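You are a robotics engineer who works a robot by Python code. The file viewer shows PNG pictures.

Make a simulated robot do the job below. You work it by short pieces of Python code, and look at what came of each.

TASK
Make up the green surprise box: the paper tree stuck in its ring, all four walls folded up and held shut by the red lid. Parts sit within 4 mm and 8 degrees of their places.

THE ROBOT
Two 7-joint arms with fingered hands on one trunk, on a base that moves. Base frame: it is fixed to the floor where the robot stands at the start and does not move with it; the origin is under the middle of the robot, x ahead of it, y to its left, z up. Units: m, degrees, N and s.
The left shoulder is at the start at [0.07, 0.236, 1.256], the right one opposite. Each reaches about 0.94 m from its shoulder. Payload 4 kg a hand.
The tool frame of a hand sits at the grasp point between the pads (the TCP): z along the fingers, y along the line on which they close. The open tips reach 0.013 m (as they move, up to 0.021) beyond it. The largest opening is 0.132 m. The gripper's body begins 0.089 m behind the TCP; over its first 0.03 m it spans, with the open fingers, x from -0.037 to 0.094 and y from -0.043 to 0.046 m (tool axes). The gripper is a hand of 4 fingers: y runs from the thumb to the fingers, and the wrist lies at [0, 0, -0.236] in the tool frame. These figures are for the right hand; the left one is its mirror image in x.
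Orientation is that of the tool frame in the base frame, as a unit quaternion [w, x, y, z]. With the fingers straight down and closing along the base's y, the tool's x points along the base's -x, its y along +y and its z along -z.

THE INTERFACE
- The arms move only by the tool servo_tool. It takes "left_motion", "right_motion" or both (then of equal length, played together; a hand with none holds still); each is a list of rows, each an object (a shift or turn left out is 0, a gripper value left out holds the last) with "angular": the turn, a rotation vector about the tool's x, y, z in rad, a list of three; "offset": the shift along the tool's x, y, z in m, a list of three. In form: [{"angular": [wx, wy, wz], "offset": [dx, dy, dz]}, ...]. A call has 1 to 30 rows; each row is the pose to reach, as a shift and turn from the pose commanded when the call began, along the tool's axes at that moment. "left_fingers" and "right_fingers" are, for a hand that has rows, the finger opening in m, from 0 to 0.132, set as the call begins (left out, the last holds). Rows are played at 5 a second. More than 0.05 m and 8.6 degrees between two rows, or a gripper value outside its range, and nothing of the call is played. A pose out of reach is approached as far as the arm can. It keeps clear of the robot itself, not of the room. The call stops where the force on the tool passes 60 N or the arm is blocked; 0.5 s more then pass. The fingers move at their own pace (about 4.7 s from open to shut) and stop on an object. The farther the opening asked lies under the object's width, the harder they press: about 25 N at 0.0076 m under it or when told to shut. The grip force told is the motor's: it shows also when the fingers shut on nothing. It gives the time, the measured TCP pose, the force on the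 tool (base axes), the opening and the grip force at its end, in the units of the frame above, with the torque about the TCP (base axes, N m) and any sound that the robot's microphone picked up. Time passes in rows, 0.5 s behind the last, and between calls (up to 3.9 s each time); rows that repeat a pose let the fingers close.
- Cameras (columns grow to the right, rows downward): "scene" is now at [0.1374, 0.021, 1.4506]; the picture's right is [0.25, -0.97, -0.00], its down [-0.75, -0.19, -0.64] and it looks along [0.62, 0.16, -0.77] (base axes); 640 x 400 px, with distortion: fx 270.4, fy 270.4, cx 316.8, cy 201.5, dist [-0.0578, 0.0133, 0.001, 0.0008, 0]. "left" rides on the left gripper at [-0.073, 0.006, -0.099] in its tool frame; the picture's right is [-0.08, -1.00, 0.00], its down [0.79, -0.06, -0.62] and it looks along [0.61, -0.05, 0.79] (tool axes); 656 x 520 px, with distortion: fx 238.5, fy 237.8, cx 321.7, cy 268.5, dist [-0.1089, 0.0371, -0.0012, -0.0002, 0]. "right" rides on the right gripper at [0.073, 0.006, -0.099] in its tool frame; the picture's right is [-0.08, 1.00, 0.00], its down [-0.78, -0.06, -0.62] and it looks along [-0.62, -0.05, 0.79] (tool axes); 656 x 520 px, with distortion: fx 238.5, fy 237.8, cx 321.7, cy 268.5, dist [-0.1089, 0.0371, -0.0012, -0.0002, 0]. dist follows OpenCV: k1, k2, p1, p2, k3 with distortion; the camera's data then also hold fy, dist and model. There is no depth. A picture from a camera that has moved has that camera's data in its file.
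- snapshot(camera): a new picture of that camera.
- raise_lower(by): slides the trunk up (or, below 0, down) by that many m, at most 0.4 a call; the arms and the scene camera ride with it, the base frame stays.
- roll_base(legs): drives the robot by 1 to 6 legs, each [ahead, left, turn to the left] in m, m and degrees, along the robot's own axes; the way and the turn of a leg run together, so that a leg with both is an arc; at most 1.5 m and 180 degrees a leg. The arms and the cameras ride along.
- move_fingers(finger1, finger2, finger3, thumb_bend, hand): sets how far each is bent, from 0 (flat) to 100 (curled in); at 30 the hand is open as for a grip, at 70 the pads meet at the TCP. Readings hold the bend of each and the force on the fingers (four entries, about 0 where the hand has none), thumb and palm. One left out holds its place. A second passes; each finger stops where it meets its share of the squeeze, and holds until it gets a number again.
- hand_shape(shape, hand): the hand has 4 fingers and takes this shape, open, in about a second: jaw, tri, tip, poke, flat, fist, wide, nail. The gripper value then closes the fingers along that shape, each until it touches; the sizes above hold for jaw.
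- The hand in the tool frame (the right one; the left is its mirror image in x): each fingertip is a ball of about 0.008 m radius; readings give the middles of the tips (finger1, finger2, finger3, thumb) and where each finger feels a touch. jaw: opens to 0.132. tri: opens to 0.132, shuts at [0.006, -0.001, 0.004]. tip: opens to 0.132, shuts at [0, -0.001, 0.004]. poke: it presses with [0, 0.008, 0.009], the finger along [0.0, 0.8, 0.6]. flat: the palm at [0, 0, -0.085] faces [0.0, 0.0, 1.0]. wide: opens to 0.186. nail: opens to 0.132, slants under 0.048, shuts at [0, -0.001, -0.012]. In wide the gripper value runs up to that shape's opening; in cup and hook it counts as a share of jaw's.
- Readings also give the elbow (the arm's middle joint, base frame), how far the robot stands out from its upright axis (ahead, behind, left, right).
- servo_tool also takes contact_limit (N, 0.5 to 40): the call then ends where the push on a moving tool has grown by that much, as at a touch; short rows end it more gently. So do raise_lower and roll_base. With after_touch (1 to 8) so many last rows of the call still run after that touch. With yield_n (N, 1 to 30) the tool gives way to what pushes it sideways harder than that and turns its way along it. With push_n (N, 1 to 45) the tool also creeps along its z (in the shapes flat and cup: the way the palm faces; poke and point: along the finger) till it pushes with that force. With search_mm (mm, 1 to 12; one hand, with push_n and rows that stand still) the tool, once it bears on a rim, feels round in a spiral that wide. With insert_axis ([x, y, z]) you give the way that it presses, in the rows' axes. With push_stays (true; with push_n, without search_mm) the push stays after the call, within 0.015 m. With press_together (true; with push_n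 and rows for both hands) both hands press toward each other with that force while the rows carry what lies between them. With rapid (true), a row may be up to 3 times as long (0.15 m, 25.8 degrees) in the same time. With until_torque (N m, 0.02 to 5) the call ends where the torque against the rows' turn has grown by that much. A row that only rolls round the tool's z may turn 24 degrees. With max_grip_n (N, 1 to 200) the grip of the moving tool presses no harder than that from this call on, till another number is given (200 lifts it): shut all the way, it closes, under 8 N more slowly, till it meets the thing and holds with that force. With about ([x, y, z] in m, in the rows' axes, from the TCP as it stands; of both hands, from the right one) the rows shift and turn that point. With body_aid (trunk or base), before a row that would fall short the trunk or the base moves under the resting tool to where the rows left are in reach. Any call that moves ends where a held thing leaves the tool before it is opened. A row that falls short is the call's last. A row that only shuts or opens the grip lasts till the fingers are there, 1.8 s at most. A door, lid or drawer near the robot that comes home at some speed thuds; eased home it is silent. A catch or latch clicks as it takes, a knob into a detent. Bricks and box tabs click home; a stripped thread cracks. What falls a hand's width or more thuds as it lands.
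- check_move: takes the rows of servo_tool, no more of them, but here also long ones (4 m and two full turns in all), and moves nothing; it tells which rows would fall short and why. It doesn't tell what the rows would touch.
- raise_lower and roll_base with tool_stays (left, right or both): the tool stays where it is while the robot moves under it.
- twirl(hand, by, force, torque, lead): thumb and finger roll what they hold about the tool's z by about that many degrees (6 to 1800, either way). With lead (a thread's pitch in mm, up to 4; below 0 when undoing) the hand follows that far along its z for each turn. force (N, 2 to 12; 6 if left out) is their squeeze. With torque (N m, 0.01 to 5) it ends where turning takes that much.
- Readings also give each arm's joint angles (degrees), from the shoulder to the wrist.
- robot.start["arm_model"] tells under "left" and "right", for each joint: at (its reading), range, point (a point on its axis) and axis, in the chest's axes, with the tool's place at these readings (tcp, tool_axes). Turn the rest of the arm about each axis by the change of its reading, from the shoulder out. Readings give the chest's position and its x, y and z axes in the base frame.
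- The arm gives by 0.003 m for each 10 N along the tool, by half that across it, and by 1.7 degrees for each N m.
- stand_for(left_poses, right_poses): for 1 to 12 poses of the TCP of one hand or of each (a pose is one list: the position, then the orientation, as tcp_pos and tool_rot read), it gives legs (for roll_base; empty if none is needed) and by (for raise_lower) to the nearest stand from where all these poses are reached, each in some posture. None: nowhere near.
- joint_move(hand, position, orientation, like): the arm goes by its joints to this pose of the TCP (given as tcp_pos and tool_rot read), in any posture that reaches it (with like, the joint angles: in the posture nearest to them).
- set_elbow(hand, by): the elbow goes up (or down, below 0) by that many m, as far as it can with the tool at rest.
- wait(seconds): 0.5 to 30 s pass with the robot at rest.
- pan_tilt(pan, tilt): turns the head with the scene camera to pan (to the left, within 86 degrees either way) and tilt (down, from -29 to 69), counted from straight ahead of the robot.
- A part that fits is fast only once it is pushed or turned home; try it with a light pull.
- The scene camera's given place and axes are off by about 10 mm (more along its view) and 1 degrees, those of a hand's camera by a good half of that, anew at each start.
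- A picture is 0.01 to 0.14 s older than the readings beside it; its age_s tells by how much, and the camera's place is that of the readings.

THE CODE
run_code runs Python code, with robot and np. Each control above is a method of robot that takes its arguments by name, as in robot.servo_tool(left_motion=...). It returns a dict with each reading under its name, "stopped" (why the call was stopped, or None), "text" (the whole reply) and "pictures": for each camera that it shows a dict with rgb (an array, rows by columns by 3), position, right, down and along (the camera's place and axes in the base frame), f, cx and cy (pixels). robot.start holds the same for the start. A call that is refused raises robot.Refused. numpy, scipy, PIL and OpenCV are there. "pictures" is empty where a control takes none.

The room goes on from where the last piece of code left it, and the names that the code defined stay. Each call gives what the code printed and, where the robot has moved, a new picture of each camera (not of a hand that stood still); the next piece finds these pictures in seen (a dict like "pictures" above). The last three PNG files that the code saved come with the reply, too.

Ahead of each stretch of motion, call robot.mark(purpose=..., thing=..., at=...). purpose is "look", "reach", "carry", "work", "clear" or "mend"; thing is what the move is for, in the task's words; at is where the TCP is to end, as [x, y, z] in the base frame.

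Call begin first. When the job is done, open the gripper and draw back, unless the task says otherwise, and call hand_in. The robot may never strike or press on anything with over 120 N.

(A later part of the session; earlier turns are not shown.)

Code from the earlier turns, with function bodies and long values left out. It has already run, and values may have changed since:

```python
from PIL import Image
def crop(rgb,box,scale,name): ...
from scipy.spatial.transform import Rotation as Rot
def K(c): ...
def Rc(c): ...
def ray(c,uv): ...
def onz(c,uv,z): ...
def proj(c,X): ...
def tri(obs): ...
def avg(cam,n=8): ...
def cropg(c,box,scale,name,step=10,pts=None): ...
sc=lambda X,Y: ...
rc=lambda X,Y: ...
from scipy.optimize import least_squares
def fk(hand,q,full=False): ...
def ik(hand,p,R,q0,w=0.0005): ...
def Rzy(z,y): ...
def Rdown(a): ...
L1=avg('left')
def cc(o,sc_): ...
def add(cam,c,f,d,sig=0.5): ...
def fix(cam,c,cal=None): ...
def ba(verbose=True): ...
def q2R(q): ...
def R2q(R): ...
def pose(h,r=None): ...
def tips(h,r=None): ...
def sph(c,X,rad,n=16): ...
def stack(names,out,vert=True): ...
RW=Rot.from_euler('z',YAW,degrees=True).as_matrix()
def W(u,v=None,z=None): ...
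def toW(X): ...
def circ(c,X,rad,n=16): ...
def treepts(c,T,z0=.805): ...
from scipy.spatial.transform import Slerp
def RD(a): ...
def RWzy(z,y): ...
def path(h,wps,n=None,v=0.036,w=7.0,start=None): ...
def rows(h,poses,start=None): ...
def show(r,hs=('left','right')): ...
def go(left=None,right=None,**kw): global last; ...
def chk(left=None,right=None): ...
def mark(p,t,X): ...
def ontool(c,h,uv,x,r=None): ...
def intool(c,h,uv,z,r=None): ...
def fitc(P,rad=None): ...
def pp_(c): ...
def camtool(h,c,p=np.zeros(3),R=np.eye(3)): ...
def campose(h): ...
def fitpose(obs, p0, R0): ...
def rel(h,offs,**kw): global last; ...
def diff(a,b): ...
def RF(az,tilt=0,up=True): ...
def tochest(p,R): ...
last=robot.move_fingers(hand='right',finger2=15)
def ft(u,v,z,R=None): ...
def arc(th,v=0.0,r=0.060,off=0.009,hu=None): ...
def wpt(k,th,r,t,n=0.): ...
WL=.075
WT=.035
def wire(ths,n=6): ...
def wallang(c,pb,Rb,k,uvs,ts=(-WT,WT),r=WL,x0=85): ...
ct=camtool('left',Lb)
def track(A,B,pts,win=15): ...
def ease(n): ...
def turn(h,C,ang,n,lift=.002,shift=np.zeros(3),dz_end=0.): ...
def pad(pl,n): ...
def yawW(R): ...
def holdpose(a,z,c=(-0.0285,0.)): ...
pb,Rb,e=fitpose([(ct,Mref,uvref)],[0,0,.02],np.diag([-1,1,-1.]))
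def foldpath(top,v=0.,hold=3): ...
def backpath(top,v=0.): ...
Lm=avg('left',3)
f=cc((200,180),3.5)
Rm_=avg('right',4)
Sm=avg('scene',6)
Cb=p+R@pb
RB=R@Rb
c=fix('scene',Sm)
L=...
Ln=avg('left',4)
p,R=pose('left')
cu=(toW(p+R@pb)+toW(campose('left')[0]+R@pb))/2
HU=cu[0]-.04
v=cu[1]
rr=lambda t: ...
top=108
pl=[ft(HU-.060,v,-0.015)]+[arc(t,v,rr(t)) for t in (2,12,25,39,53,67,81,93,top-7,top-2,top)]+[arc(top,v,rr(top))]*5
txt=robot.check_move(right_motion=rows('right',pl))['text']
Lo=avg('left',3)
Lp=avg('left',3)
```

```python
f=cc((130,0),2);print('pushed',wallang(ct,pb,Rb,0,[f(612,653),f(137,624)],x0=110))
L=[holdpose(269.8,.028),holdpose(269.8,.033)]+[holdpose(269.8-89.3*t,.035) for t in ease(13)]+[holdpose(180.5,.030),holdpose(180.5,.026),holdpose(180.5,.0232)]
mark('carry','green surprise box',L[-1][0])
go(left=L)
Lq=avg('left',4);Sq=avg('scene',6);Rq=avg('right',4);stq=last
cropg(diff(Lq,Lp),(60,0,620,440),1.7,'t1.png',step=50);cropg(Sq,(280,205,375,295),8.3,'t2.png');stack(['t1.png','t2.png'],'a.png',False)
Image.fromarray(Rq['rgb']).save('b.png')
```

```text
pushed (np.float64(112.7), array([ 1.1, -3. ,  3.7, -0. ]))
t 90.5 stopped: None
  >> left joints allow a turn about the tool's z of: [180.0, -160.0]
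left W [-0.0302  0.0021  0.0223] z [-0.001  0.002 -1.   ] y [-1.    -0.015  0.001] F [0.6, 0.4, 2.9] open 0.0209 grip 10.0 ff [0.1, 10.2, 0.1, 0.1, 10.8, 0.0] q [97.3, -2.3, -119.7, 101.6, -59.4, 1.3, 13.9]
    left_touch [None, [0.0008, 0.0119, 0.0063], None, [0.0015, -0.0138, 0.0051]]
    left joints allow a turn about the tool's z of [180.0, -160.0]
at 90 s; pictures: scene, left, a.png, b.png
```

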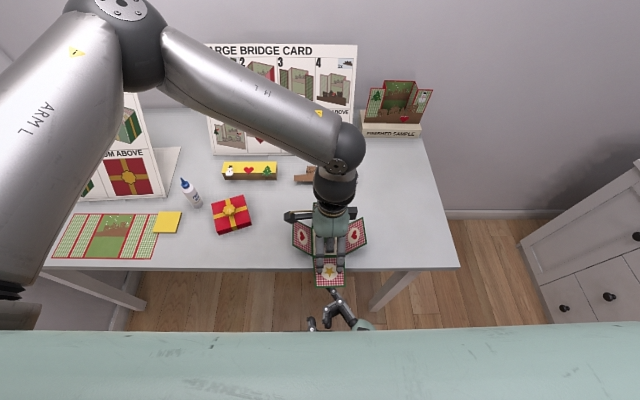

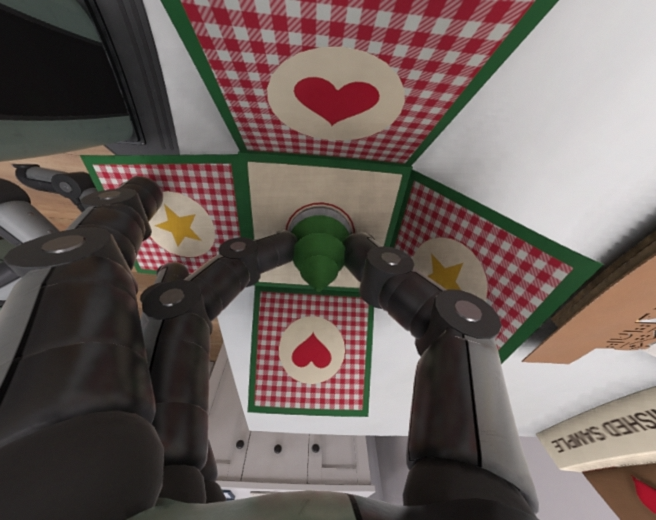

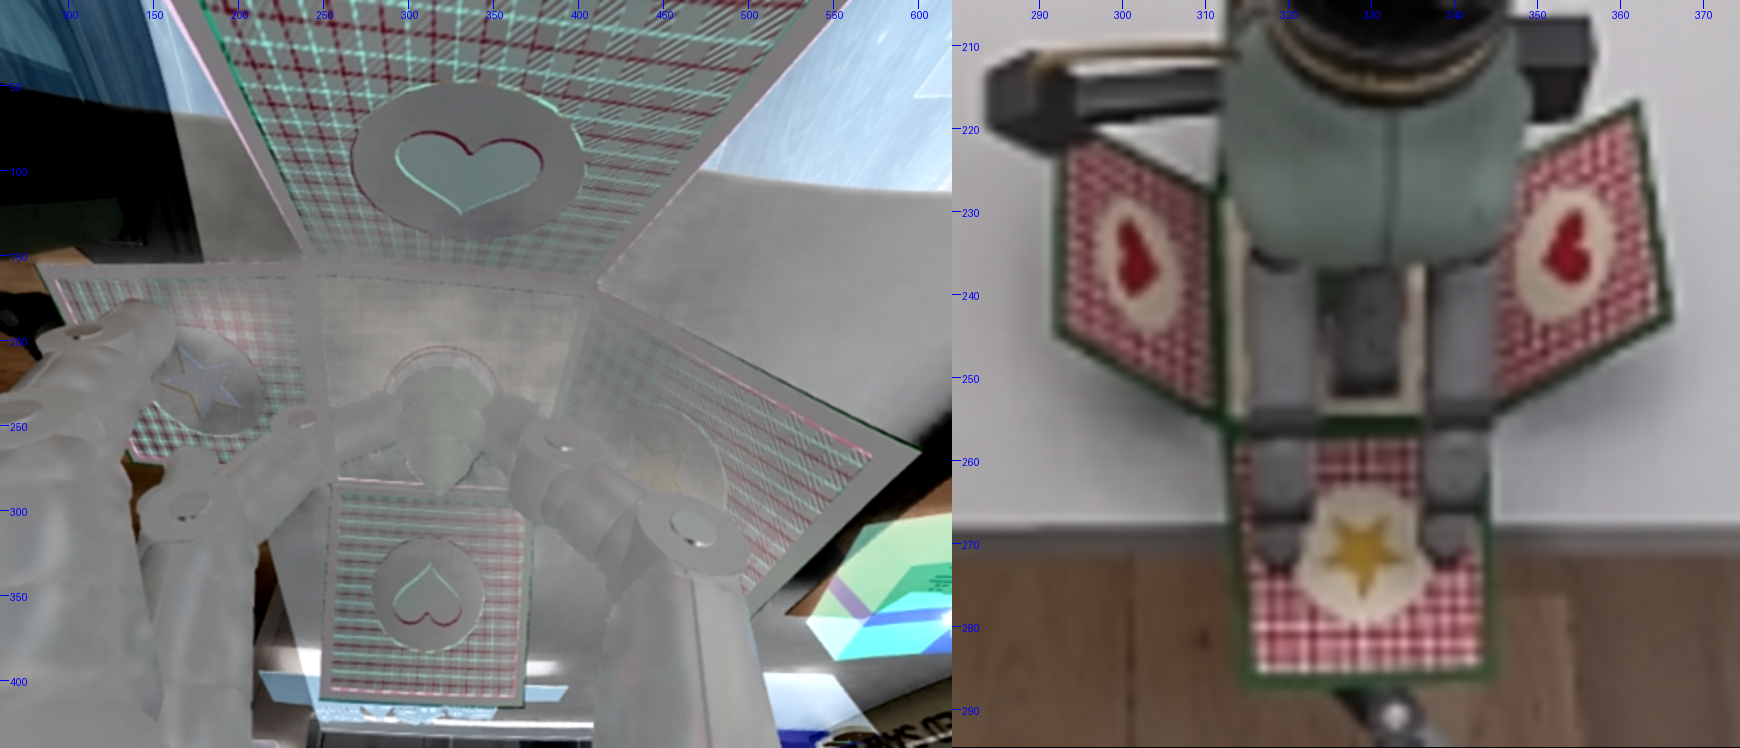

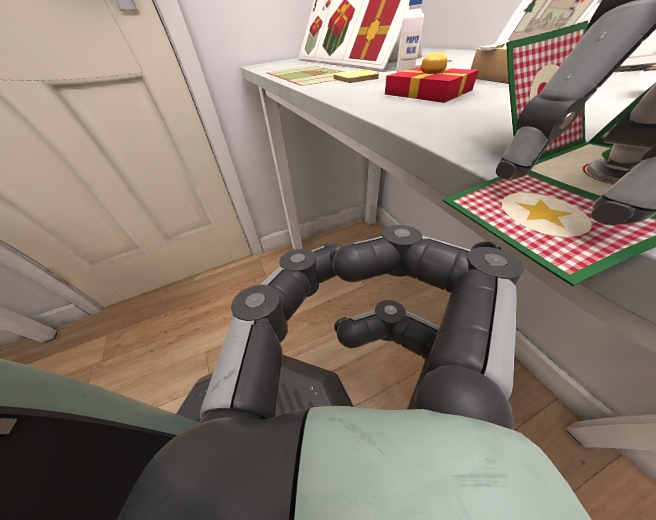

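```python
p,R=pose('left');Cb=(p+campose('left')[0])/2+R@pb;Cb[2]=.8003
RB=R@Rb@Rot.from_euler('z',-90,degrees=True).as_matrix();yb=yawW(RB);RB=RW@Rot.from_euler('z',yb,degrees=True).as_matrix();print(toW(Cb),yb)
c=camtool('right',Rq,*pose('right'));print(wallang(c,Cb,RB,1,[(589,21),(507,41)],x0=55))
f=cc((280,205),8.3);c=fix('scene',Sq);print(wallang(c,Cb,RB,1,[f(1053-952,333)],ts=[WT],x0=55),wallang(c,Cb,RB,3,[f(1674-952,322),f(1641-952,97)],x0=55))
def B(u,v,z): return Cb+RB@np.array([u,v,z])
def Fpose(th,r,n=0.,u=0.):
    t=np.radians(th);d=np.array([0,np.cos(t),np.sin(t)]);nn=np.array([0,np.sin(t),-np.cos(t)])
    return (B(u,.04,0)+RB@(r*d+n*nn),RB@Rzy(-d,nn))
mark('clear','paper tree',p+[0,0,.075])
go(left=[(p+[0,0,.001],R)]*2,left_fingers=0.044)
p,R=pose('left')
pl=path('left',[(p+[0,0,.06],R),(B(0,.012,.105),RD(165)),Fpose(66,.115,.004)],n=22)
chk(left=pl)
mark('reach','left wall',Fpose(66,.064)[0])
go(left=pl,left_fingers=0.05)
```

```text
[-0.02839498 -0.00096388  0.0003    ] 0.4049987227874619
(np.float64(54.3), array([-1.1, -1.4,  0.2,  0.1]))
(np.float64(52.5), array([0.1, 0.2])) (np.float64(54.3), array([ 0.1, -0.6,  0.2, -0.4]))
t 91.3 stopped: None
  >> left joints allow a turn about the tool's z of: [180.0, -160.0]
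left W [-0.0303  0.0022  0.0218] z [-0.001  0.002 -1.   ] y [-1.    -0.015  0.001] F [0.0, -0.2, 0.3] open 0.0252 grip 0.0 ff [0.0, 0.4, 0.1, 0.0, 0.7, 0.0] q [97.3, -2.3, -119.7, 101.6, -59.4, 1.3, 13.9]
    left_touch [None, [0.0009, 0.0132, 0.0074], None, [0.001, -0.0143, 0.0084]]
    left joints allow a turn about the tool's z of [180.0, -160.0]
every row is in reach
left fingertips at the last pose, as now bent (base frame): [[0.612, 0.089, 0.868], [0.604, 0.031, 0.892], [0.568, 0.077, 0.868], [0.613, -0.005, 0.909]]
t 96.2 stopped: None
  >> left joints allow a turn about the tool's z of: [80.0, -270.0]
left W [-0.0302  0.0875  0.1043] z [ 0.006 -0.411 -0.912] y [-0.001  0.912 -0.411] F [0.4, -0.5, 0.0] open 0.0497 grip 0.0 ff [0.1, 0.0, 0.1, 0.0, 0.1, 0.0] q [108.4, 34.5, -125.9, 127.2, -36.6, -1.8, -92.8]
    left joints allow a turn about the tool's z of [80.0, -270.0]
at 96 s; pictures: scene, left
```

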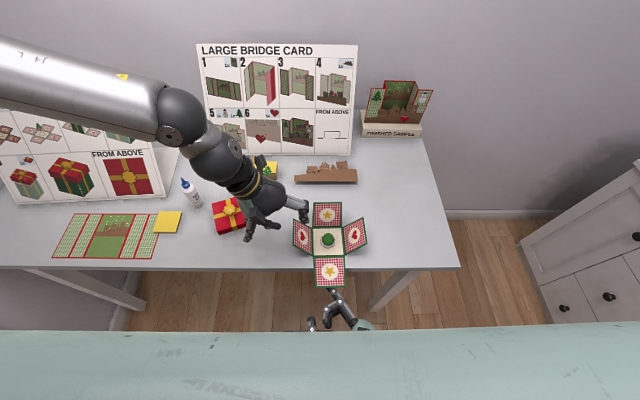

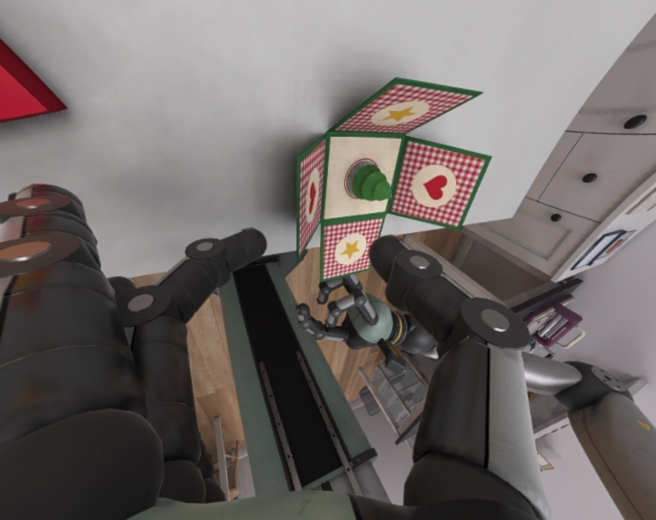

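```python
Lr=avg('left',6);Sr=avg('scene',6);Rr_=avg('right',4)
ths=[61.5,53.5,0,54.5]
c=camtool('left',Lr,*pose('left'));cropg(c,(280,65,505,290),5,'a.png',pts=np.vstack([proj(c,Cb+wire(ths,2)@RB.T),proj(c,B(0,0,.047))]))
c=fix('scene',Sr);cropg(c,(285,195,375,295),8,'t1.png',pts=proj(c,Cb+wire(ths,2)@RB.T))
cropg(diff(Rr_,Rq),(430,0,656,300),2.66,'t2.png',step=50);cropg(Rr_,(430,0,656,300),2.66,'t3.png',step=50);stack(['t1.png','t2.png','t3.png'],'b.png',False)
```

```text
at 96 s; pictures: a.png, b.png
```

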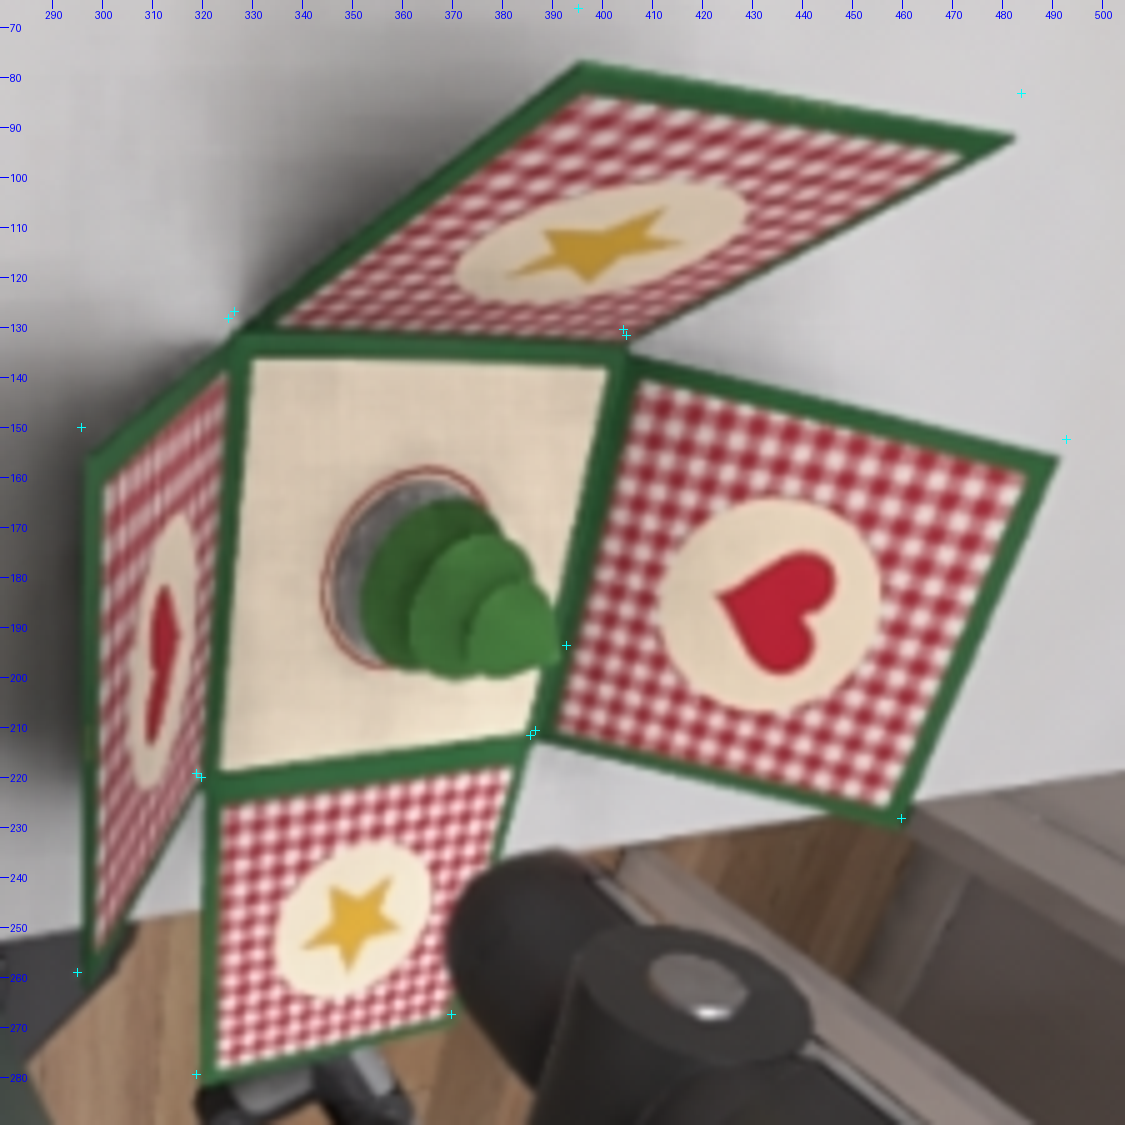

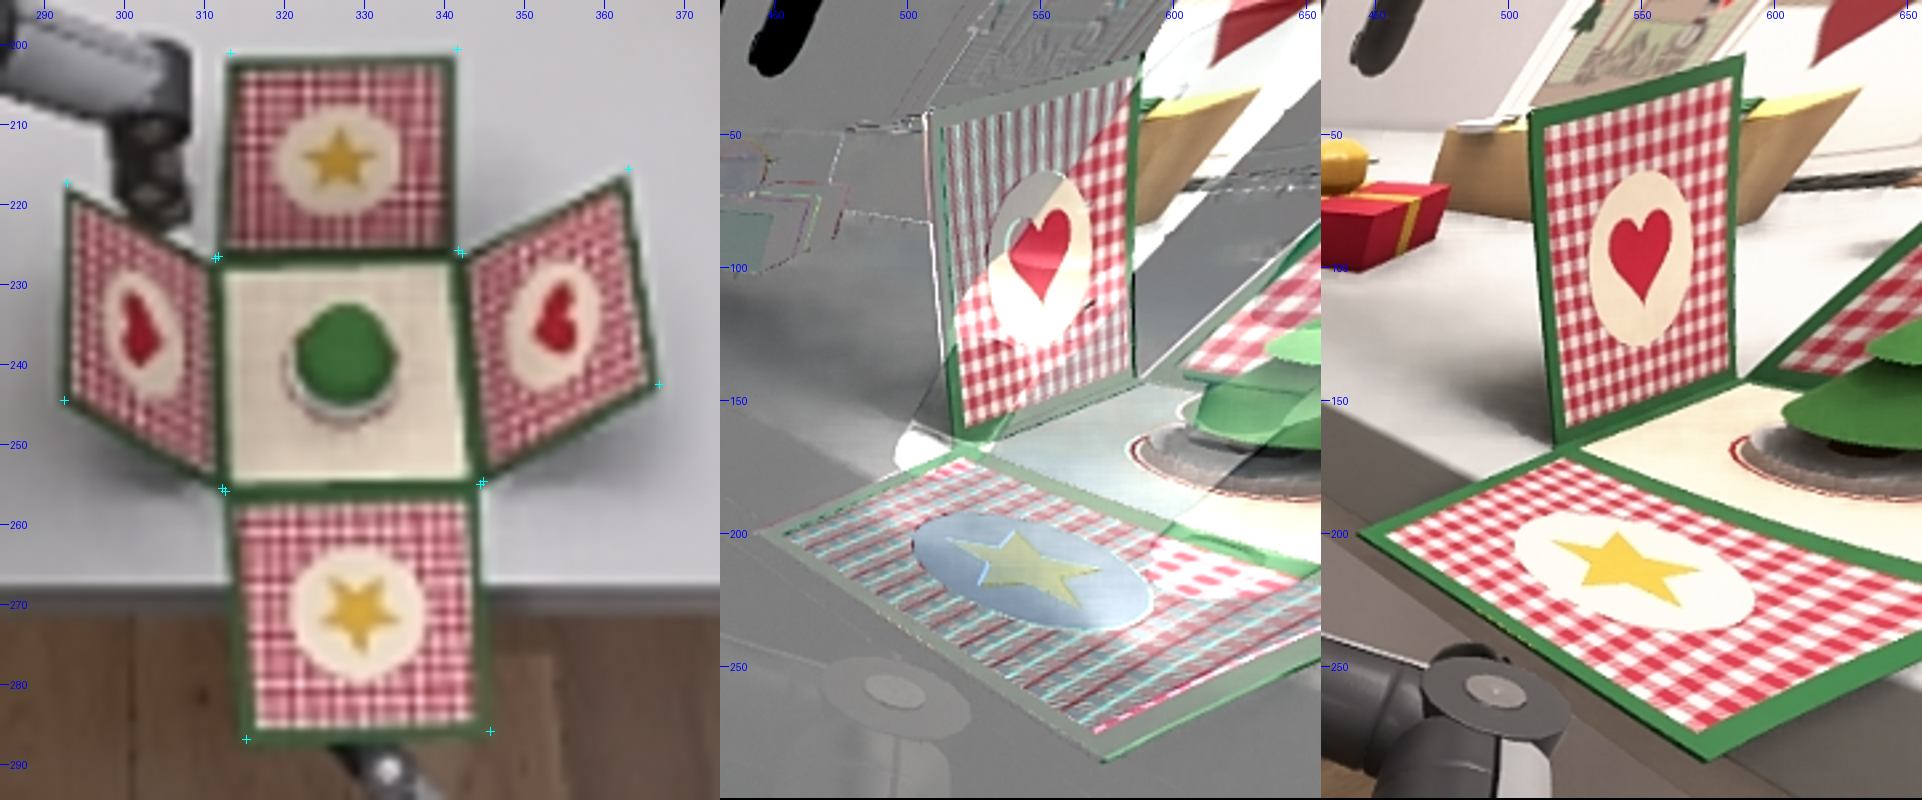

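```python
mark('reach','left wall',Fpose(66,.064)[0])
go(left=[Fpose(66,.110,.005),Fpose(66,.098,.009),Fpose(66,.083,.011),Fpose(66,.070,.010),Fpose(66,.064,.008)],left_fingers=0.032)
go(left=[Fpose(66,.064,n) for n in (.007,.006,.005,.004,.003,.003,.003,.003)],left_fingers=0.0,max_grip_n=9)
print(last['left_fingertips'])
Ls=avg('left',3);Rs=avg('right',3)
cropg(Ls,(200,0,656,400),2,'t1.png',step=50);cropg(Rs,(400,0,656,300),2.66,'t3.png',step=50);stack(['t1.png','t3.png'],'a.png',False)
```

```text
t 97.5 stopped: None
  >> left joints allow a turn about the tool's z of: [80.0, -280.0]
left W [-0.0268  0.0741  0.0541] z [-0.004 -0.402 -0.916] y [-0.007  0.916 -0.402] F [0.0, 0.6, -0.4] open 0.0299 grip 0.1 ff [0.0, 0.0, 0.0, 0.0, 0.0, 0.0] q [99.0, 31.3, -124.1, 121.6, -36.9, -5.9, -96.2]
    left joints allow a turn about the tool's z of [80.0, -280.0]
t 99.6 stopped: None
  >> left joints allow a turn about the tool's z of: [80.0, -270.0]
left W [-0.0289  0.0683  0.0568] z [ 0.006 -0.411 -0.912] y [-0.009  0.912 -0.411] F [-0.6, -1.2, -0.5] open 0.0 grip 9.1 ff [0.0, 7.5, 0.0, 0.1, 7.6, 0.0] q [98.9, 31.0, -123.6, 122.3, -36.8, -7.1, -95.1]
    left_mean force [-0.26, -0.02, -0.21]
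    left_touch [None, [-0.0002, 0.0003, 0.0044], None, [0.0, -0.0004, 0.0033]]
    left joints allow a turn about the tool's z of [80.0, -270.0]
[[-0.0231, 0.0949, -0.0051], [0.0003, 0.0056, 0.0049], [0.0236, 0.0941, -0.0054], [0.0002, -0.0087, 0.002]]
at 100 s; pictures: scene, left, a.png
```

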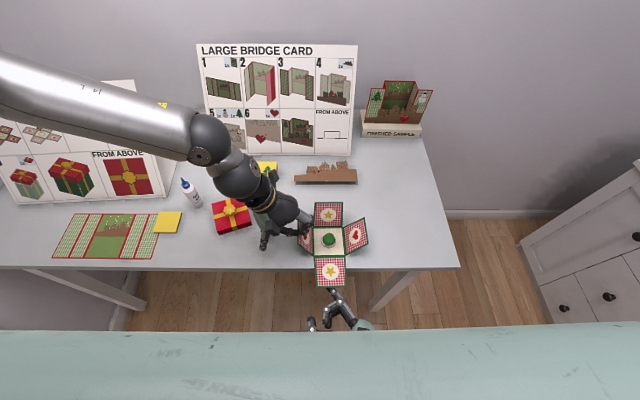

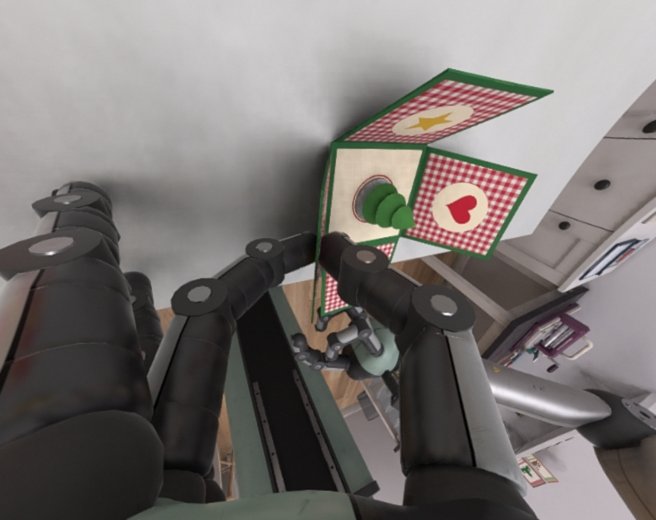

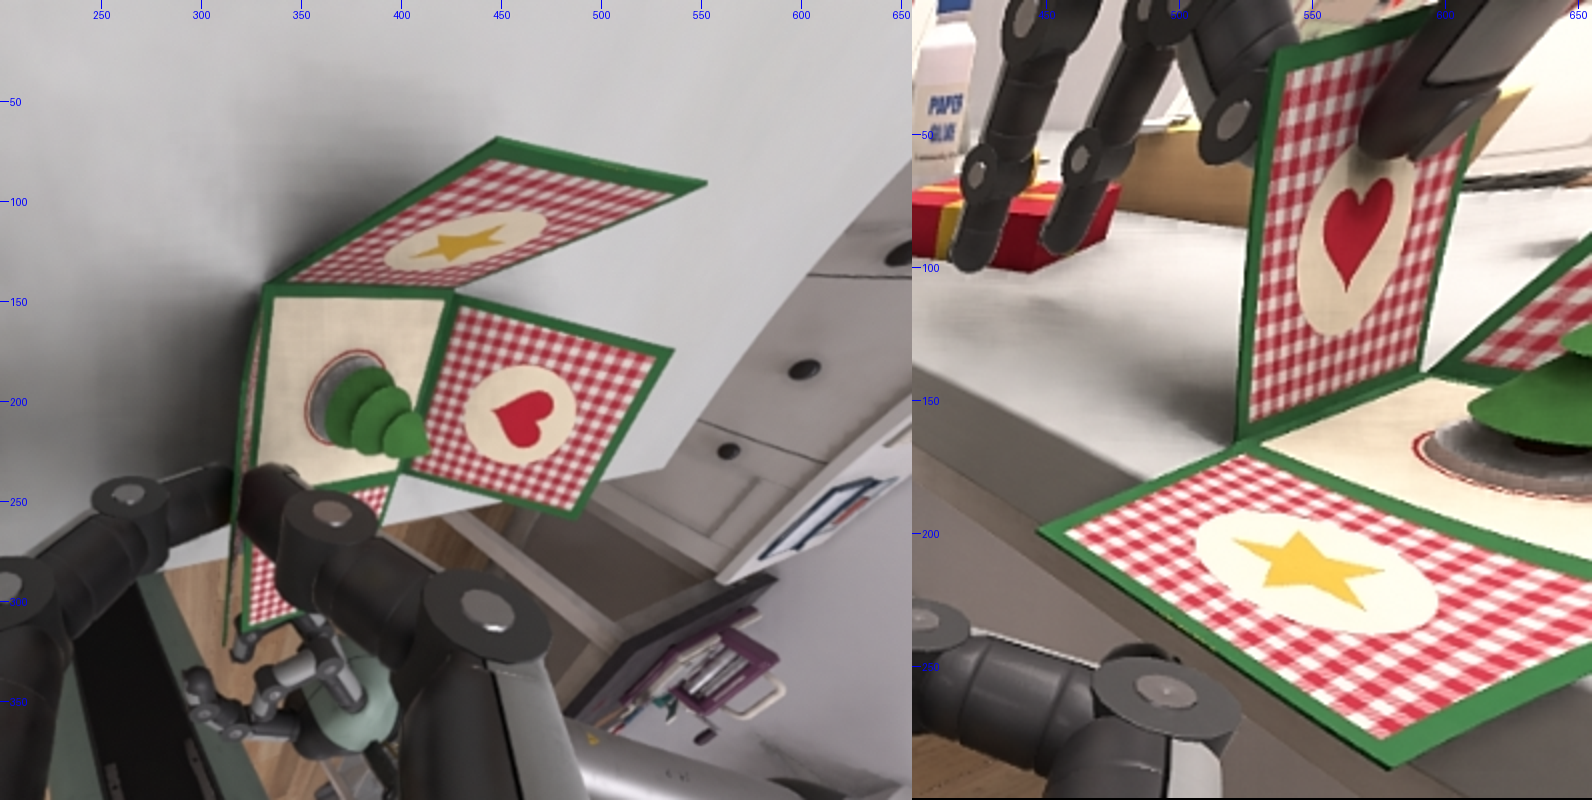

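```python
HU=toW(Cb)[0]-.04;v=-.002;top=121
pl=foldpath(top,v,hold=8);pl.insert(9,arc(104,v))
p,R=pose('left');L=[(p-[0,0,.001],R)]*len(pl)
txt=robot.check_move(right_motion=rows('right',pl))['text'];print(txt)
assert 'every row is in reach' in txt
mark('work','fourth wall',pl[-1][0])
go(right=pl,left=L)
Lt=avg('left',3)
pl=[arc(t,v) for t in (top-4,top-15,top-30,top-46,top-60)]+[ft(HU-.055,v-.004,.046),ft(HU-.064,v-.01,.048)]
mark('clear','fourth wall',pl[-1][0])
go(right=pl)
Lu=avg('left',4);Ru=avg('right',4)
cropg(Lt,(280,50,580,380),2.8,'t1.png',step=20);cropg(Lu,(280,50,580,380),2.8,'t2.png',step=20);stack(['t1.png','t2.png'],'a.png',False)
cr=camtool('right',Ru)
def onx(c,uv,x):
    o,d=ray(c,uv);return o+d*(x-o[0])/d[0]
for n,uv,x in(('DIP1',(402,234),.034),('PIP1',(493,261),.034),('DIP3',(391,308),-.012),('tDIP',(297,258),.011),('tPIP',(254,300),.011)): print(n,onx(cr,uv,x).round(4))
```

```text
every row is in reach
right fingertips at the last pose, as now bent (base frame): [[0.532, -0.087, 0.885], [0.615, -0.075, 0.857], [0.531, -0.095, 0.84], [0.529, -0.055, 0.856]]
t 104.3 stopped: None
  >> left joints allow a turn about the tool's z of: [80.0, -270.0]
  >> right joints allow a turn about the tool's z of: [60.0, -290.0]
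left W [-0.0299  0.0676  0.0572] z [ 0.005 -0.409 -0.913] y [-0.005  0.913 -0.409] F [1.5, 1.2, -0.4] open 0.0 grip 8.6 ff [0.1, 10.2, 0.1, 0.0, 10.1, 0.0] q [98.8, 30.8, -123.6, 122.2, -36.7, -7.1, -95.2]
    left_mean force [0.91, 0.99, 0.13]
    left_touch [None, [-0.0023, 0.0024, 0.0035], None, [0.003, -0.0024, 0.0054]]
    left joints allow a turn about the tool's z of [80.0, -270.0]
right W [-0.1267  0.0387  0.057 ] z [ 0.42   0.891 -0.171] y [ 0.905 -0.426  0.001] F [-2.0, -1.5, 0.1] open 0.0271 grip 0.4 ff [0.1, 1.4, 0.0, 0.0, 0.1, 0.0] q [5.8, 61.1, -76.2, 125.2, 13.5, 9.0, 113.1]
    right_mean force [-0.86, -1.01, 0.37]
    right_touch [None, [-0.0023, 0.1008, -0.0008], None, None]
    right joints allow a turn about the tool's z of [60.0, -290.0]
t 106.1 stopped: None
  >> right joints allow a turn about the tool's z of: [70.0, -280.0]
right W [-0.2117  0.0281  0.047 ] z [ 0.412  0.894 -0.176] y [ 0.908 -0.419 -0.008] F [-1.8, -0.3, -0.1] open 0.0271 grip 0.0 ff [0.0, 0.0, 0.0, 0.0, 0.0, 0.1] q [-4.2, 64.3, -80.7, 127.6, 19.5, 13.8, 103.1]
    right joints allow a turn about the tool's z of [70.0, -280.0]
DIP1 [ 0.034   0.0314 -0.0308]
PIP1 [ 0.034   0.0561 -0.0504]
DIP3 [-0.012   0.033  -0.0268]
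tDIP [ 0.011  -0.0138 -0.0103]
tPIP [ 0.011  -0.0297 -0.0394]
at 106 s; pictures: scene, right, a.png
```

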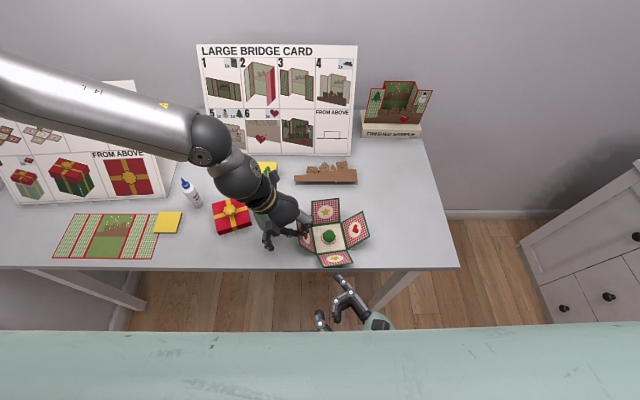

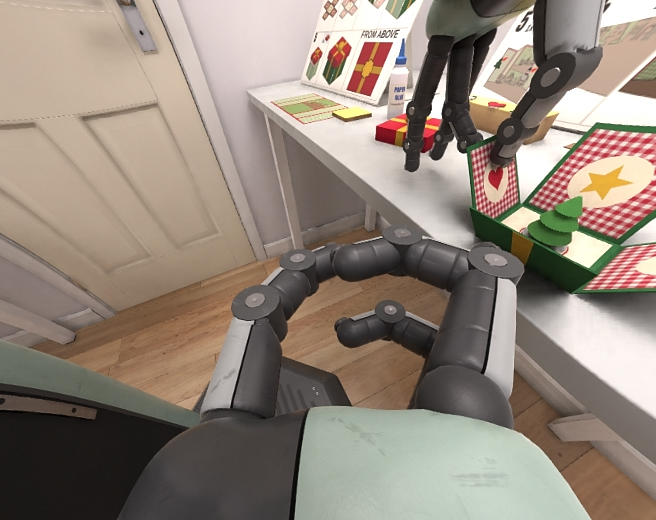

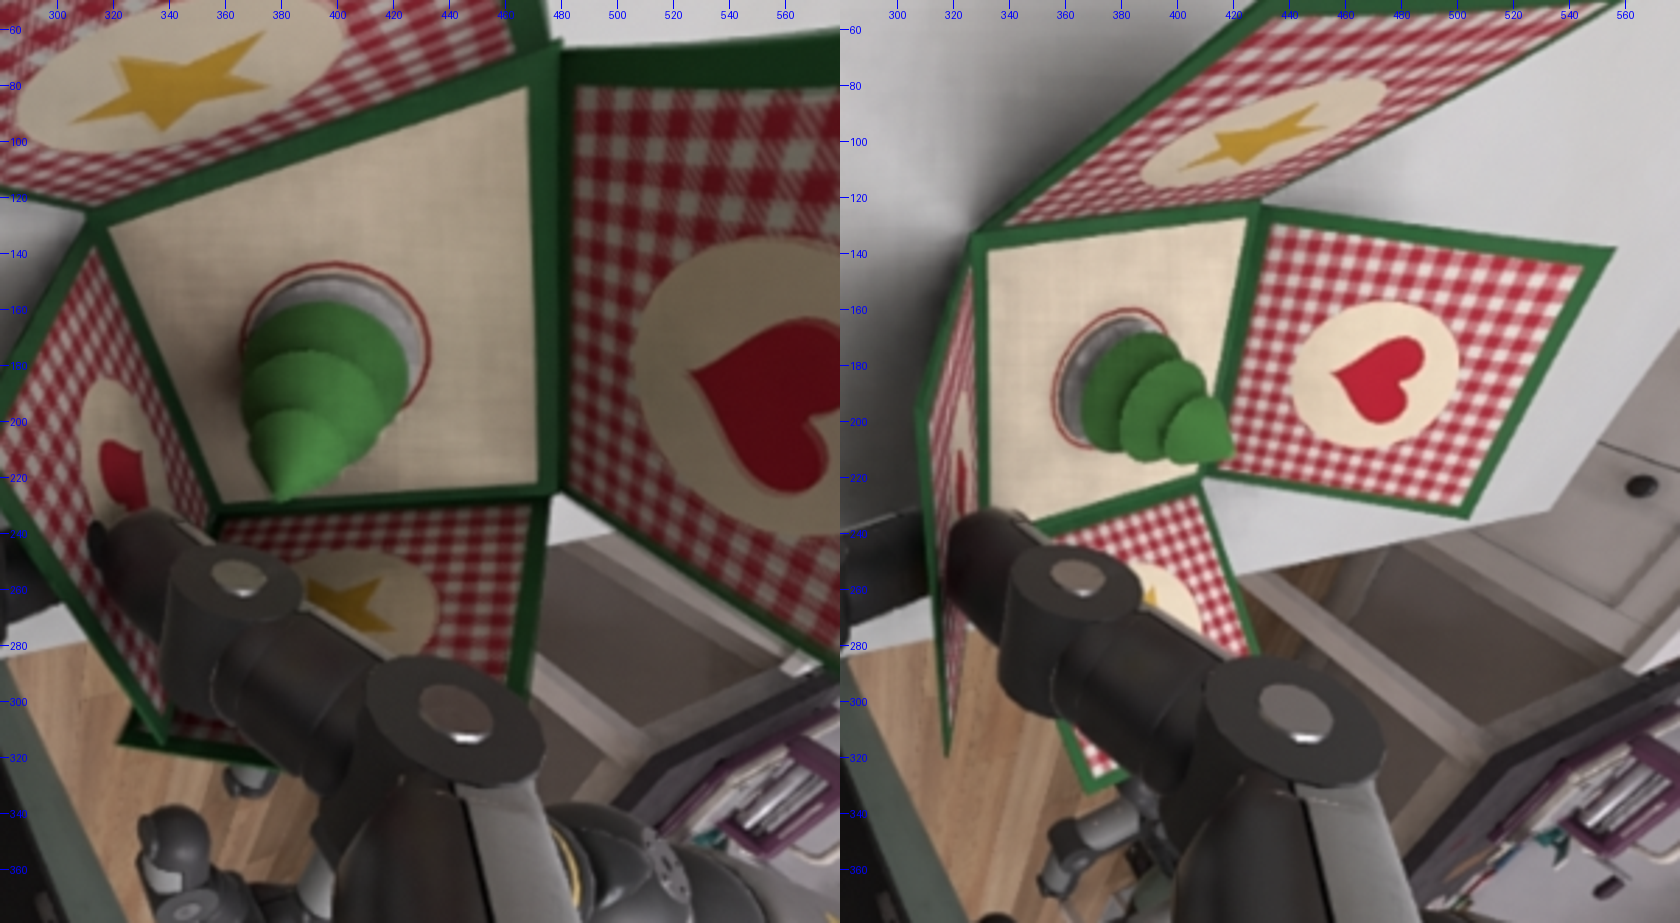

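```python
Su=avg('scene',6)
def fitbox(obs,C0,yaw0,th0,free=False,sigcam=.0012):
    # obs: (cam, [(spec,uv)...]); spec=('b',u,v) or (k,r,t)
    def unpack(x):
        R=RW@Rot.from_euler('zyx',[x[3],x[4],x[5]],degrees=True).as_matrix();return x[:3],R,x[6:10]
    def f(x):
        C,R,th=unpack(x);res=[]
        for i,(c,L,sg) in enumerate(obs):
            X=np.array([C+R@(np.array([sp[1],sp[2],0]) if sp[0]=='b' else wpt(sp[0],th[sp[0]],*sp[1:])) for sp,_ in L])+x[10+3*i:13+3*i]
            res.append(((proj(c,X)-np.array([uv for _,uv in L]))/sg).ravel())
        res.append(x[10:]/sigcam);res.append((x[6:10]-th0)/100)
        res.append(np.r_[(x[2]-.8003)/(.01 if free else .0005),x[4:6]/(10 if free else .1)])
        return np.concatenate(res)
    r=least_squares(f,np.r_[C0,yaw0,0,0,th0,np.zeros(3*len(obs))],x_scale=np.r_[[.001]*3,[1]*7,[.001]*3*len(obs)])
    C,R,th=unpack(r.x);print('C',toW(C).round(4),'yaw,tilts',r.x[3:6].round(1),'th',th.round(1),'cam shifts',(r.x[10:].reshape(-1,3)@RW*1000).round(1).tolist(),'maxres',np.abs(r.fun).max().round(1));return C,R,th
f=cc((280,50),2.8);g=lambda x,y:f(x-840,y)
cl=camtool('left',Lu,*pose('left'));cr=camtool('right',Ru,*pose('right'));cs=fix('scene',Su)
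oL=[(('b',.0365,.0365),g(987,251)),(('b',.0365,-.0365),g(1249,217)),((3,WL,WT),g(1618,247)),((3,WL,-WT),g(1470,521)),((1,WL,-WT),g(915,408)),((1,WL,WT),g(947,759)),((2,WL,-WT),g(1085,796))]
oR=[((1,WL,WT),(467,146.5)),((0,WL,WT),(594.5,122.5)),((2,WL,-WT),(471,207)),((2,WL,WT),(595,272))]
Cb,RB,ths=fitbox([(cl,oL,.5),(cr,oR,1.5)],Cb,12,[61,66,45,54],free=True)
cropg(cs,(285,190,380,280),9,'t1.png',pts=proj(cs,Cb+wire(ths,2)@RB.T));cropg(cr,(440,100,656,310),3.86,'t2.png',step=20,pts=proj(cr,Cb+wire(ths,2)@RB.T));stack(['t1.png','t2.png'],'a.png',False)
```

```text
C [-0.0193 -0.0026  0.0016] yaw,tilts [ 8.  -0.8  0.9] th [60.3 59.3 47.1 50.7] cam shifts [[-1.8, -0.3, -0.4], [1.8, 0.3, 0.4]] maxres 1.9
at 106 s; pictures: a.png
```

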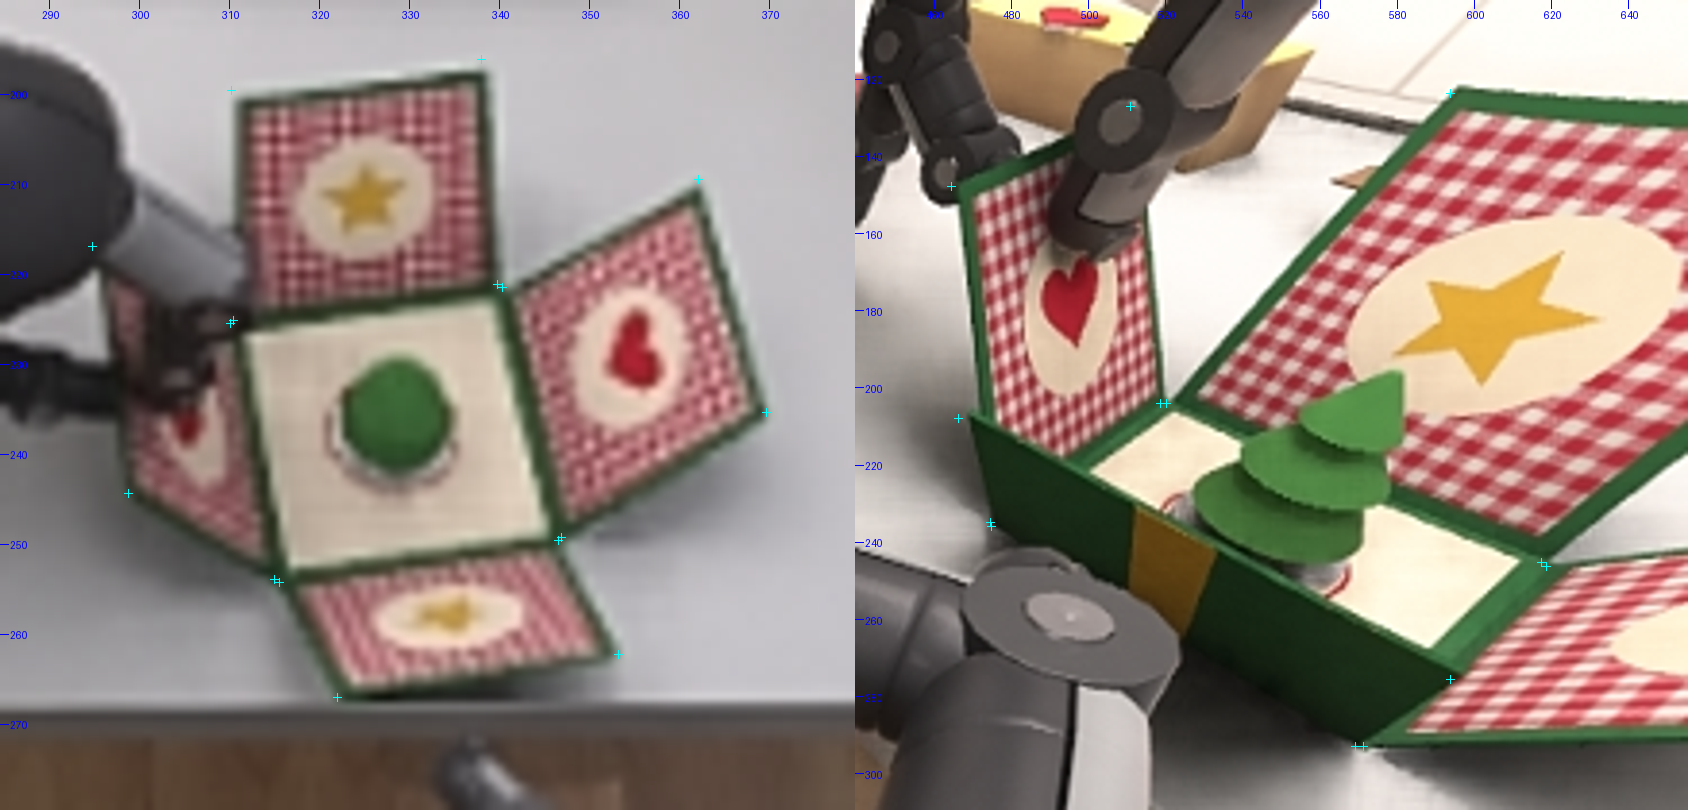

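```python
Cb=W(-0.021,-0.003,0.0003);yb=8.;RB=RW@Rot.from_euler('z',yb,degrees=True).as_matrix()
def Gpose(d,h=.038,tilt=13,du=0.):
    return (B(du,-.04+d,h),RF(90+yb,tilt))   # d: TCP ahead of the right wall's crease
for ybb in (8,0,-10):
    q=np.array(last['right_joint angles'])
    for d in (-.07,.02):
        q,e=ik('right',*tochest(Gpose(d)[0],RF(90+ybb,13)),q);P_,R_,pts=fk('right',q,True)
        C=np.array(last['chest axes']).T
        print(ybb,d,q.round(0),round(e,4),'elbow',toW(np.array(last['chest position'])+C@pts[3]).round(3),'wrist',toW(np.array(last['chest position'])+C@pts[5]).round(3))
p,R=pose('right')
plR=path('right',[(W(-.222,-.04,.07),RF(68,11)),(W(-.19,-.16,.095),RF(80,13)),(W(-.07,-.185,.07),RF(94,13)),Gpose(-.085,.042)],n=20)
chk(right=plR+[Gpose(.02)])
print(np.array([np.r_[toW(p+R@[0,.103,-.012]),toW(p+R@[0,-.103,-.012])] for p,R in plR]).round(3))
print(toW(Cb+wire(ths,2)@RB.T).round(3)[[1,4,7,10,13,16,19,22]])
print('column',(RW.T@(onz(fix('left',L1),(362,245),.25)-[.2236,-.1168,0])).round(3))
```

```text
8 -0.07 [ 43.  57. -75.  83. -46.  56. 104.] 0.0 elbow [-0.215 -0.457  0.303] wrist [ 0.026 -0.34   0.091]
8 0.02 [ 35.  51. -65.  91. -44.  43. 110.] 0.0 elbow [-0.219 -0.434  0.264] wrist [ 0.014 -0.251  0.091]
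0 -0.07 [ 27.  59. -57.  89. -43.  48. 109.] 0.0 elbow [-0.261 -0.467  0.284] wrist [-0.006 -0.342  0.091]
0 0.02 [ 21.  52. -51.  97. -42.  35. 112.] 0.0 elbow [-0.264 -0.44   0.244] wrist [-0.018 -0.253  0.091]
-10 -0.07 [  7.  58. -35.  96. -41.  39. 112.] 0.0 elbow [-0.318 -0.466  0.26 ] wrist [-0.046 -0.339  0.091]
-10 0.02 [  5.  50. -35. 103. -40.  26. 113.] 0.0 elbow [-0.321 -0.434  0.219] wrist [-0.058 -0.25   0.091]
every row is in reach
right fingertips at the last pose, as now bent (base frame): [[0.666, -0.109, 0.87], [0.729, -0.055, 0.841], [0.671, -0.118, 0.825], [0.647, -0.086, 0.84]]
[[-0.125 -0.034  0.052 -0.312  0.051  0.053]
 [-0.128 -0.05   0.058 -0.316  0.033  0.059]
 [-0.13  -0.07   0.066 -0.32   0.01   0.066]
 [-0.131 -0.089  0.072 -0.322 -0.012  0.072]
 [-0.13  -0.109  0.078 -0.323 -0.039  0.078]
 [-0.126 -0.133  0.084 -0.322 -0.07   0.084]
 [-0.12  -0.156  0.09  -0.318 -0.101  0.09 ]
 [-0.111 -0.175  0.095 -0.311 -0.127  0.094]
 [-0.099 -0.187  0.097 -0.301 -0.147  0.097]
 [-0.084 -0.189  0.097 -0.287 -0.157  0.097]
 [-0.063 -0.19   0.095 -0.267 -0.167  0.095]
 [-0.038 -0.191  0.091 -0.243 -0.177  0.091]
 [-0.012 -0.191  0.085 -0.218 -0.187  0.085]
 [ 0.012 -0.191  0.079 -0.194 -0.196  0.079]
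 [ 0.032 -0.19   0.073 -0.174 -0.203  0.073]
 [ 0.048 -0.185  0.068 -0.157 -0.203  0.068]
 [ 0.065 -0.172  0.061 -0.14  -0.193  0.061]
 [ 0.082 -0.152  0.054 -0.123 -0.176  0.054]
 [ 0.094 -0.134  0.048 -0.11  -0.161  0.048]
 [ 0.1   -0.124  0.045 -0.104 -0.153  0.045]]
[[ 0.06  -0.027  0.065]
 [ 0.051  0.042  0.065]
 [ 0.003  0.079  0.065]
 [-0.067  0.07   0.065]
 [-0.116  0.019  0.055]
 [-0.106 -0.05   0.055]
 [-0.043 -0.095  0.058]
 [ 0.026 -0.085  0.058]]
column [-0.071  0.004  0.25 ]
at 106 s; pictures: scene
```

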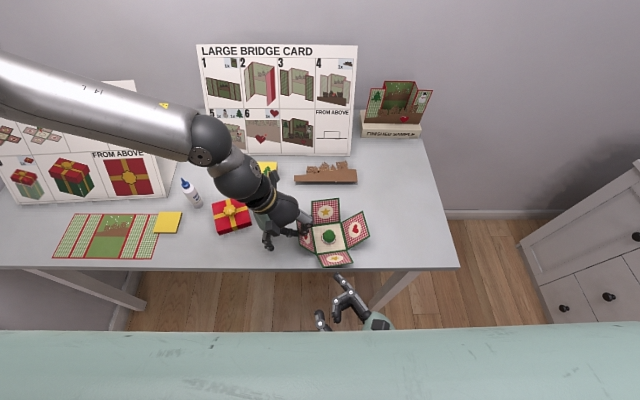

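```python
mark('reach','four walls',Gpose(.02)[0])
last=robot.move_fingers(hand='right',finger1=0,finger2=5,finger3=92,thumb_bend=0)
print(last['right_fingertips'],last['right_bend'])
plR=path('right',[(W(-.236,-.03,.07),RF(67,11)),(W(-.195,-.16,.095),RF(80,13)),(W(-.07,-.185,.07),RF(94,13)),Gpose(-.085,.042)],n=20)
p,R=pose('left');q=RB.T@(p-Cb);r0=np.hypot(q[1]-.04,q[2]);t0=np.degrees(np.arctan2(q[2],q[1]-.04));print(q,r0,t0)
Sl=Slerp([0,1],Rot.from_matrix([R,Fpose(96,r0)[1]]))
plL=pad([(Fpose(t0+(95-t0)*t,r0-.0015*min(1,3*t),u=q[0])[0],Sl(min(t,1)).as_matrix()) for t in ease(14)],20)
txt=robot.check_move(left_motion=rows('left',plL),right_motion=rows('right',plR))['text'];print(txt)
assert 'every row is in reach' in txt
go(left=plL,right=plR)
print(last['right_fingertips'],last['right_bend'])
```

```text
[[0.0226, 0.0304, -0.0162], [0.0001, 0.0991, -0.0092], [-0.0226, -0.0081, -0.0267], [0.0001, -0.0612, 0.0084]] [62.0, 5.0, 87.0, 34.0]
[0.00072084 0.07103602 0.0568    ] 0.06472615202179008 61.34741651386932
every row is in reach
left fingertips at the last pose, as now bent (base frame): [[0.614, 0.05, 0.872], [0.624, -0.032, 0.859], [0.574, 0.025, 0.868], [0.629, -0.045, 0.859]]
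right fingertips at the last pose, as now bent (base frame): [[0.718, -0.185, 0.87], [0.781, -0.156, 0.846], [0.692, -0.219, 0.827], [0.627, -0.204, 0.842]]
t 111.9 stopped: None
  >> left joints allow a turn about the tool's z of: [120.0, -240.0]
  >> right joints allow a turn about the tool's z of: [80.0, -320.0]
left W [-0.0246  0.0304  0.0634] z [-0.016  0.103 -0.995] y [-0.14   0.985  0.104] F [0.5, 0.1, 1.5] open 0.0 grip 9.3 ff [0.0, 8.1, 0.1, 0.1, 8.0, 0.0] q [103.4, -2.0, -118.7, 103.9, -64.1, 8.6, -67.8]
    left_touch [None, [0.0003, 0.0013, 0.0034], None, [0.0001, 0.0, 0.004]]
    left joints allow a turn about the tool's z of [120.0, -240.0]
right W [-0.0039 -0.1282  0.0447] z [-0.135  0.964 -0.229] y [0.99  0.138 0.001] F [-0.7, -0.2, -0.8] open 0.18 grip 0.0 ff [0.0, 0.1, 0.0, 0.1, 0.0, 0.0] q [40.6, 57.6, -69.0, 82.3, -52.8, 55.3, 100.2]
    right joints allow a turn about the tool's z of [80.0, -320.0]
[[0.0228, 0.0972, -0.0092], [0.0001, 0.0991, -0.0092], [-0.0224, -0.0197, -0.0302], [0.0004, -0.0962, -0.0087]] [7.0, 5.0, 92.0, 6.0]
at 112 s; pictures: scene, right, left
```

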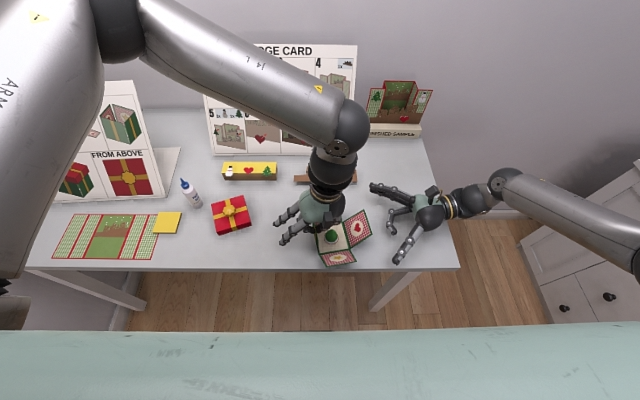

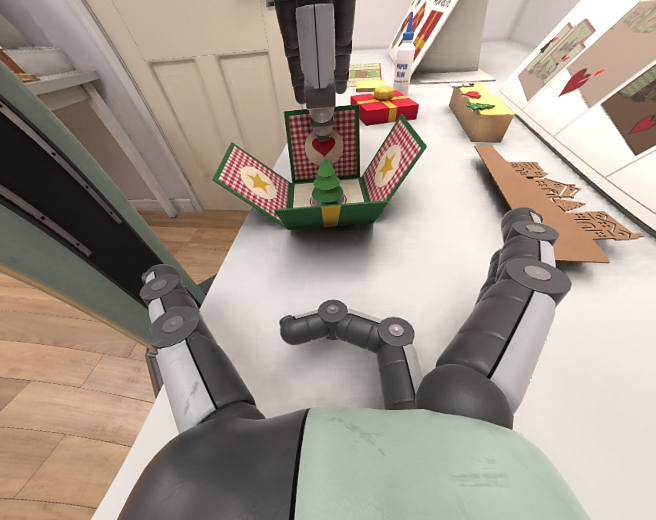

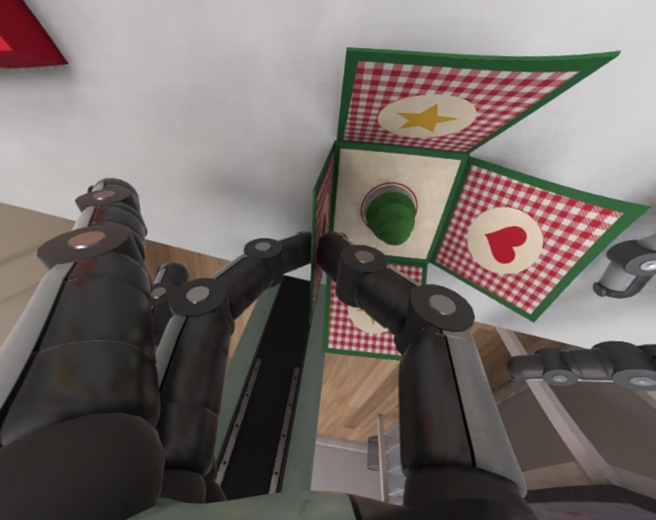

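```python
Lv=avg('left',4);Rv=avg('right',4);Sv=avg('scene',4)
cropg(Lv,(300,35,656,370),3.3,'a.png',step=20);cropg(Rv,(200,95,440,370),4.5,'b.png',step=20)
crt=camtool('right',Rv)
for n,uv,x in(('DIP3',(332.5,308.5),-.012),('PIP3',(397,330.5),-.012),('DIP1',(535.5,229),.034),('PIP1',(539,273),.034),('tDIP',(158,285.5),.011),('tPIP',(173,324),.011)): print(n,onx(crt,uv,x).round(4))
```

```text
DIP3 [-0.012   0.003  -0.0251]
PIP3 [-0.012   0.0328 -0.0411]
DIP1 [ 0.034   0.0839 -0.032 ]
PIP1 [ 0.034   0.0666 -0.0575]
tDIP [ 0.011  -0.0822 -0.0269]
tPIP [ 0.011  -0.0611 -0.0515]
at 112 s; pictures: a.png, b.png
```

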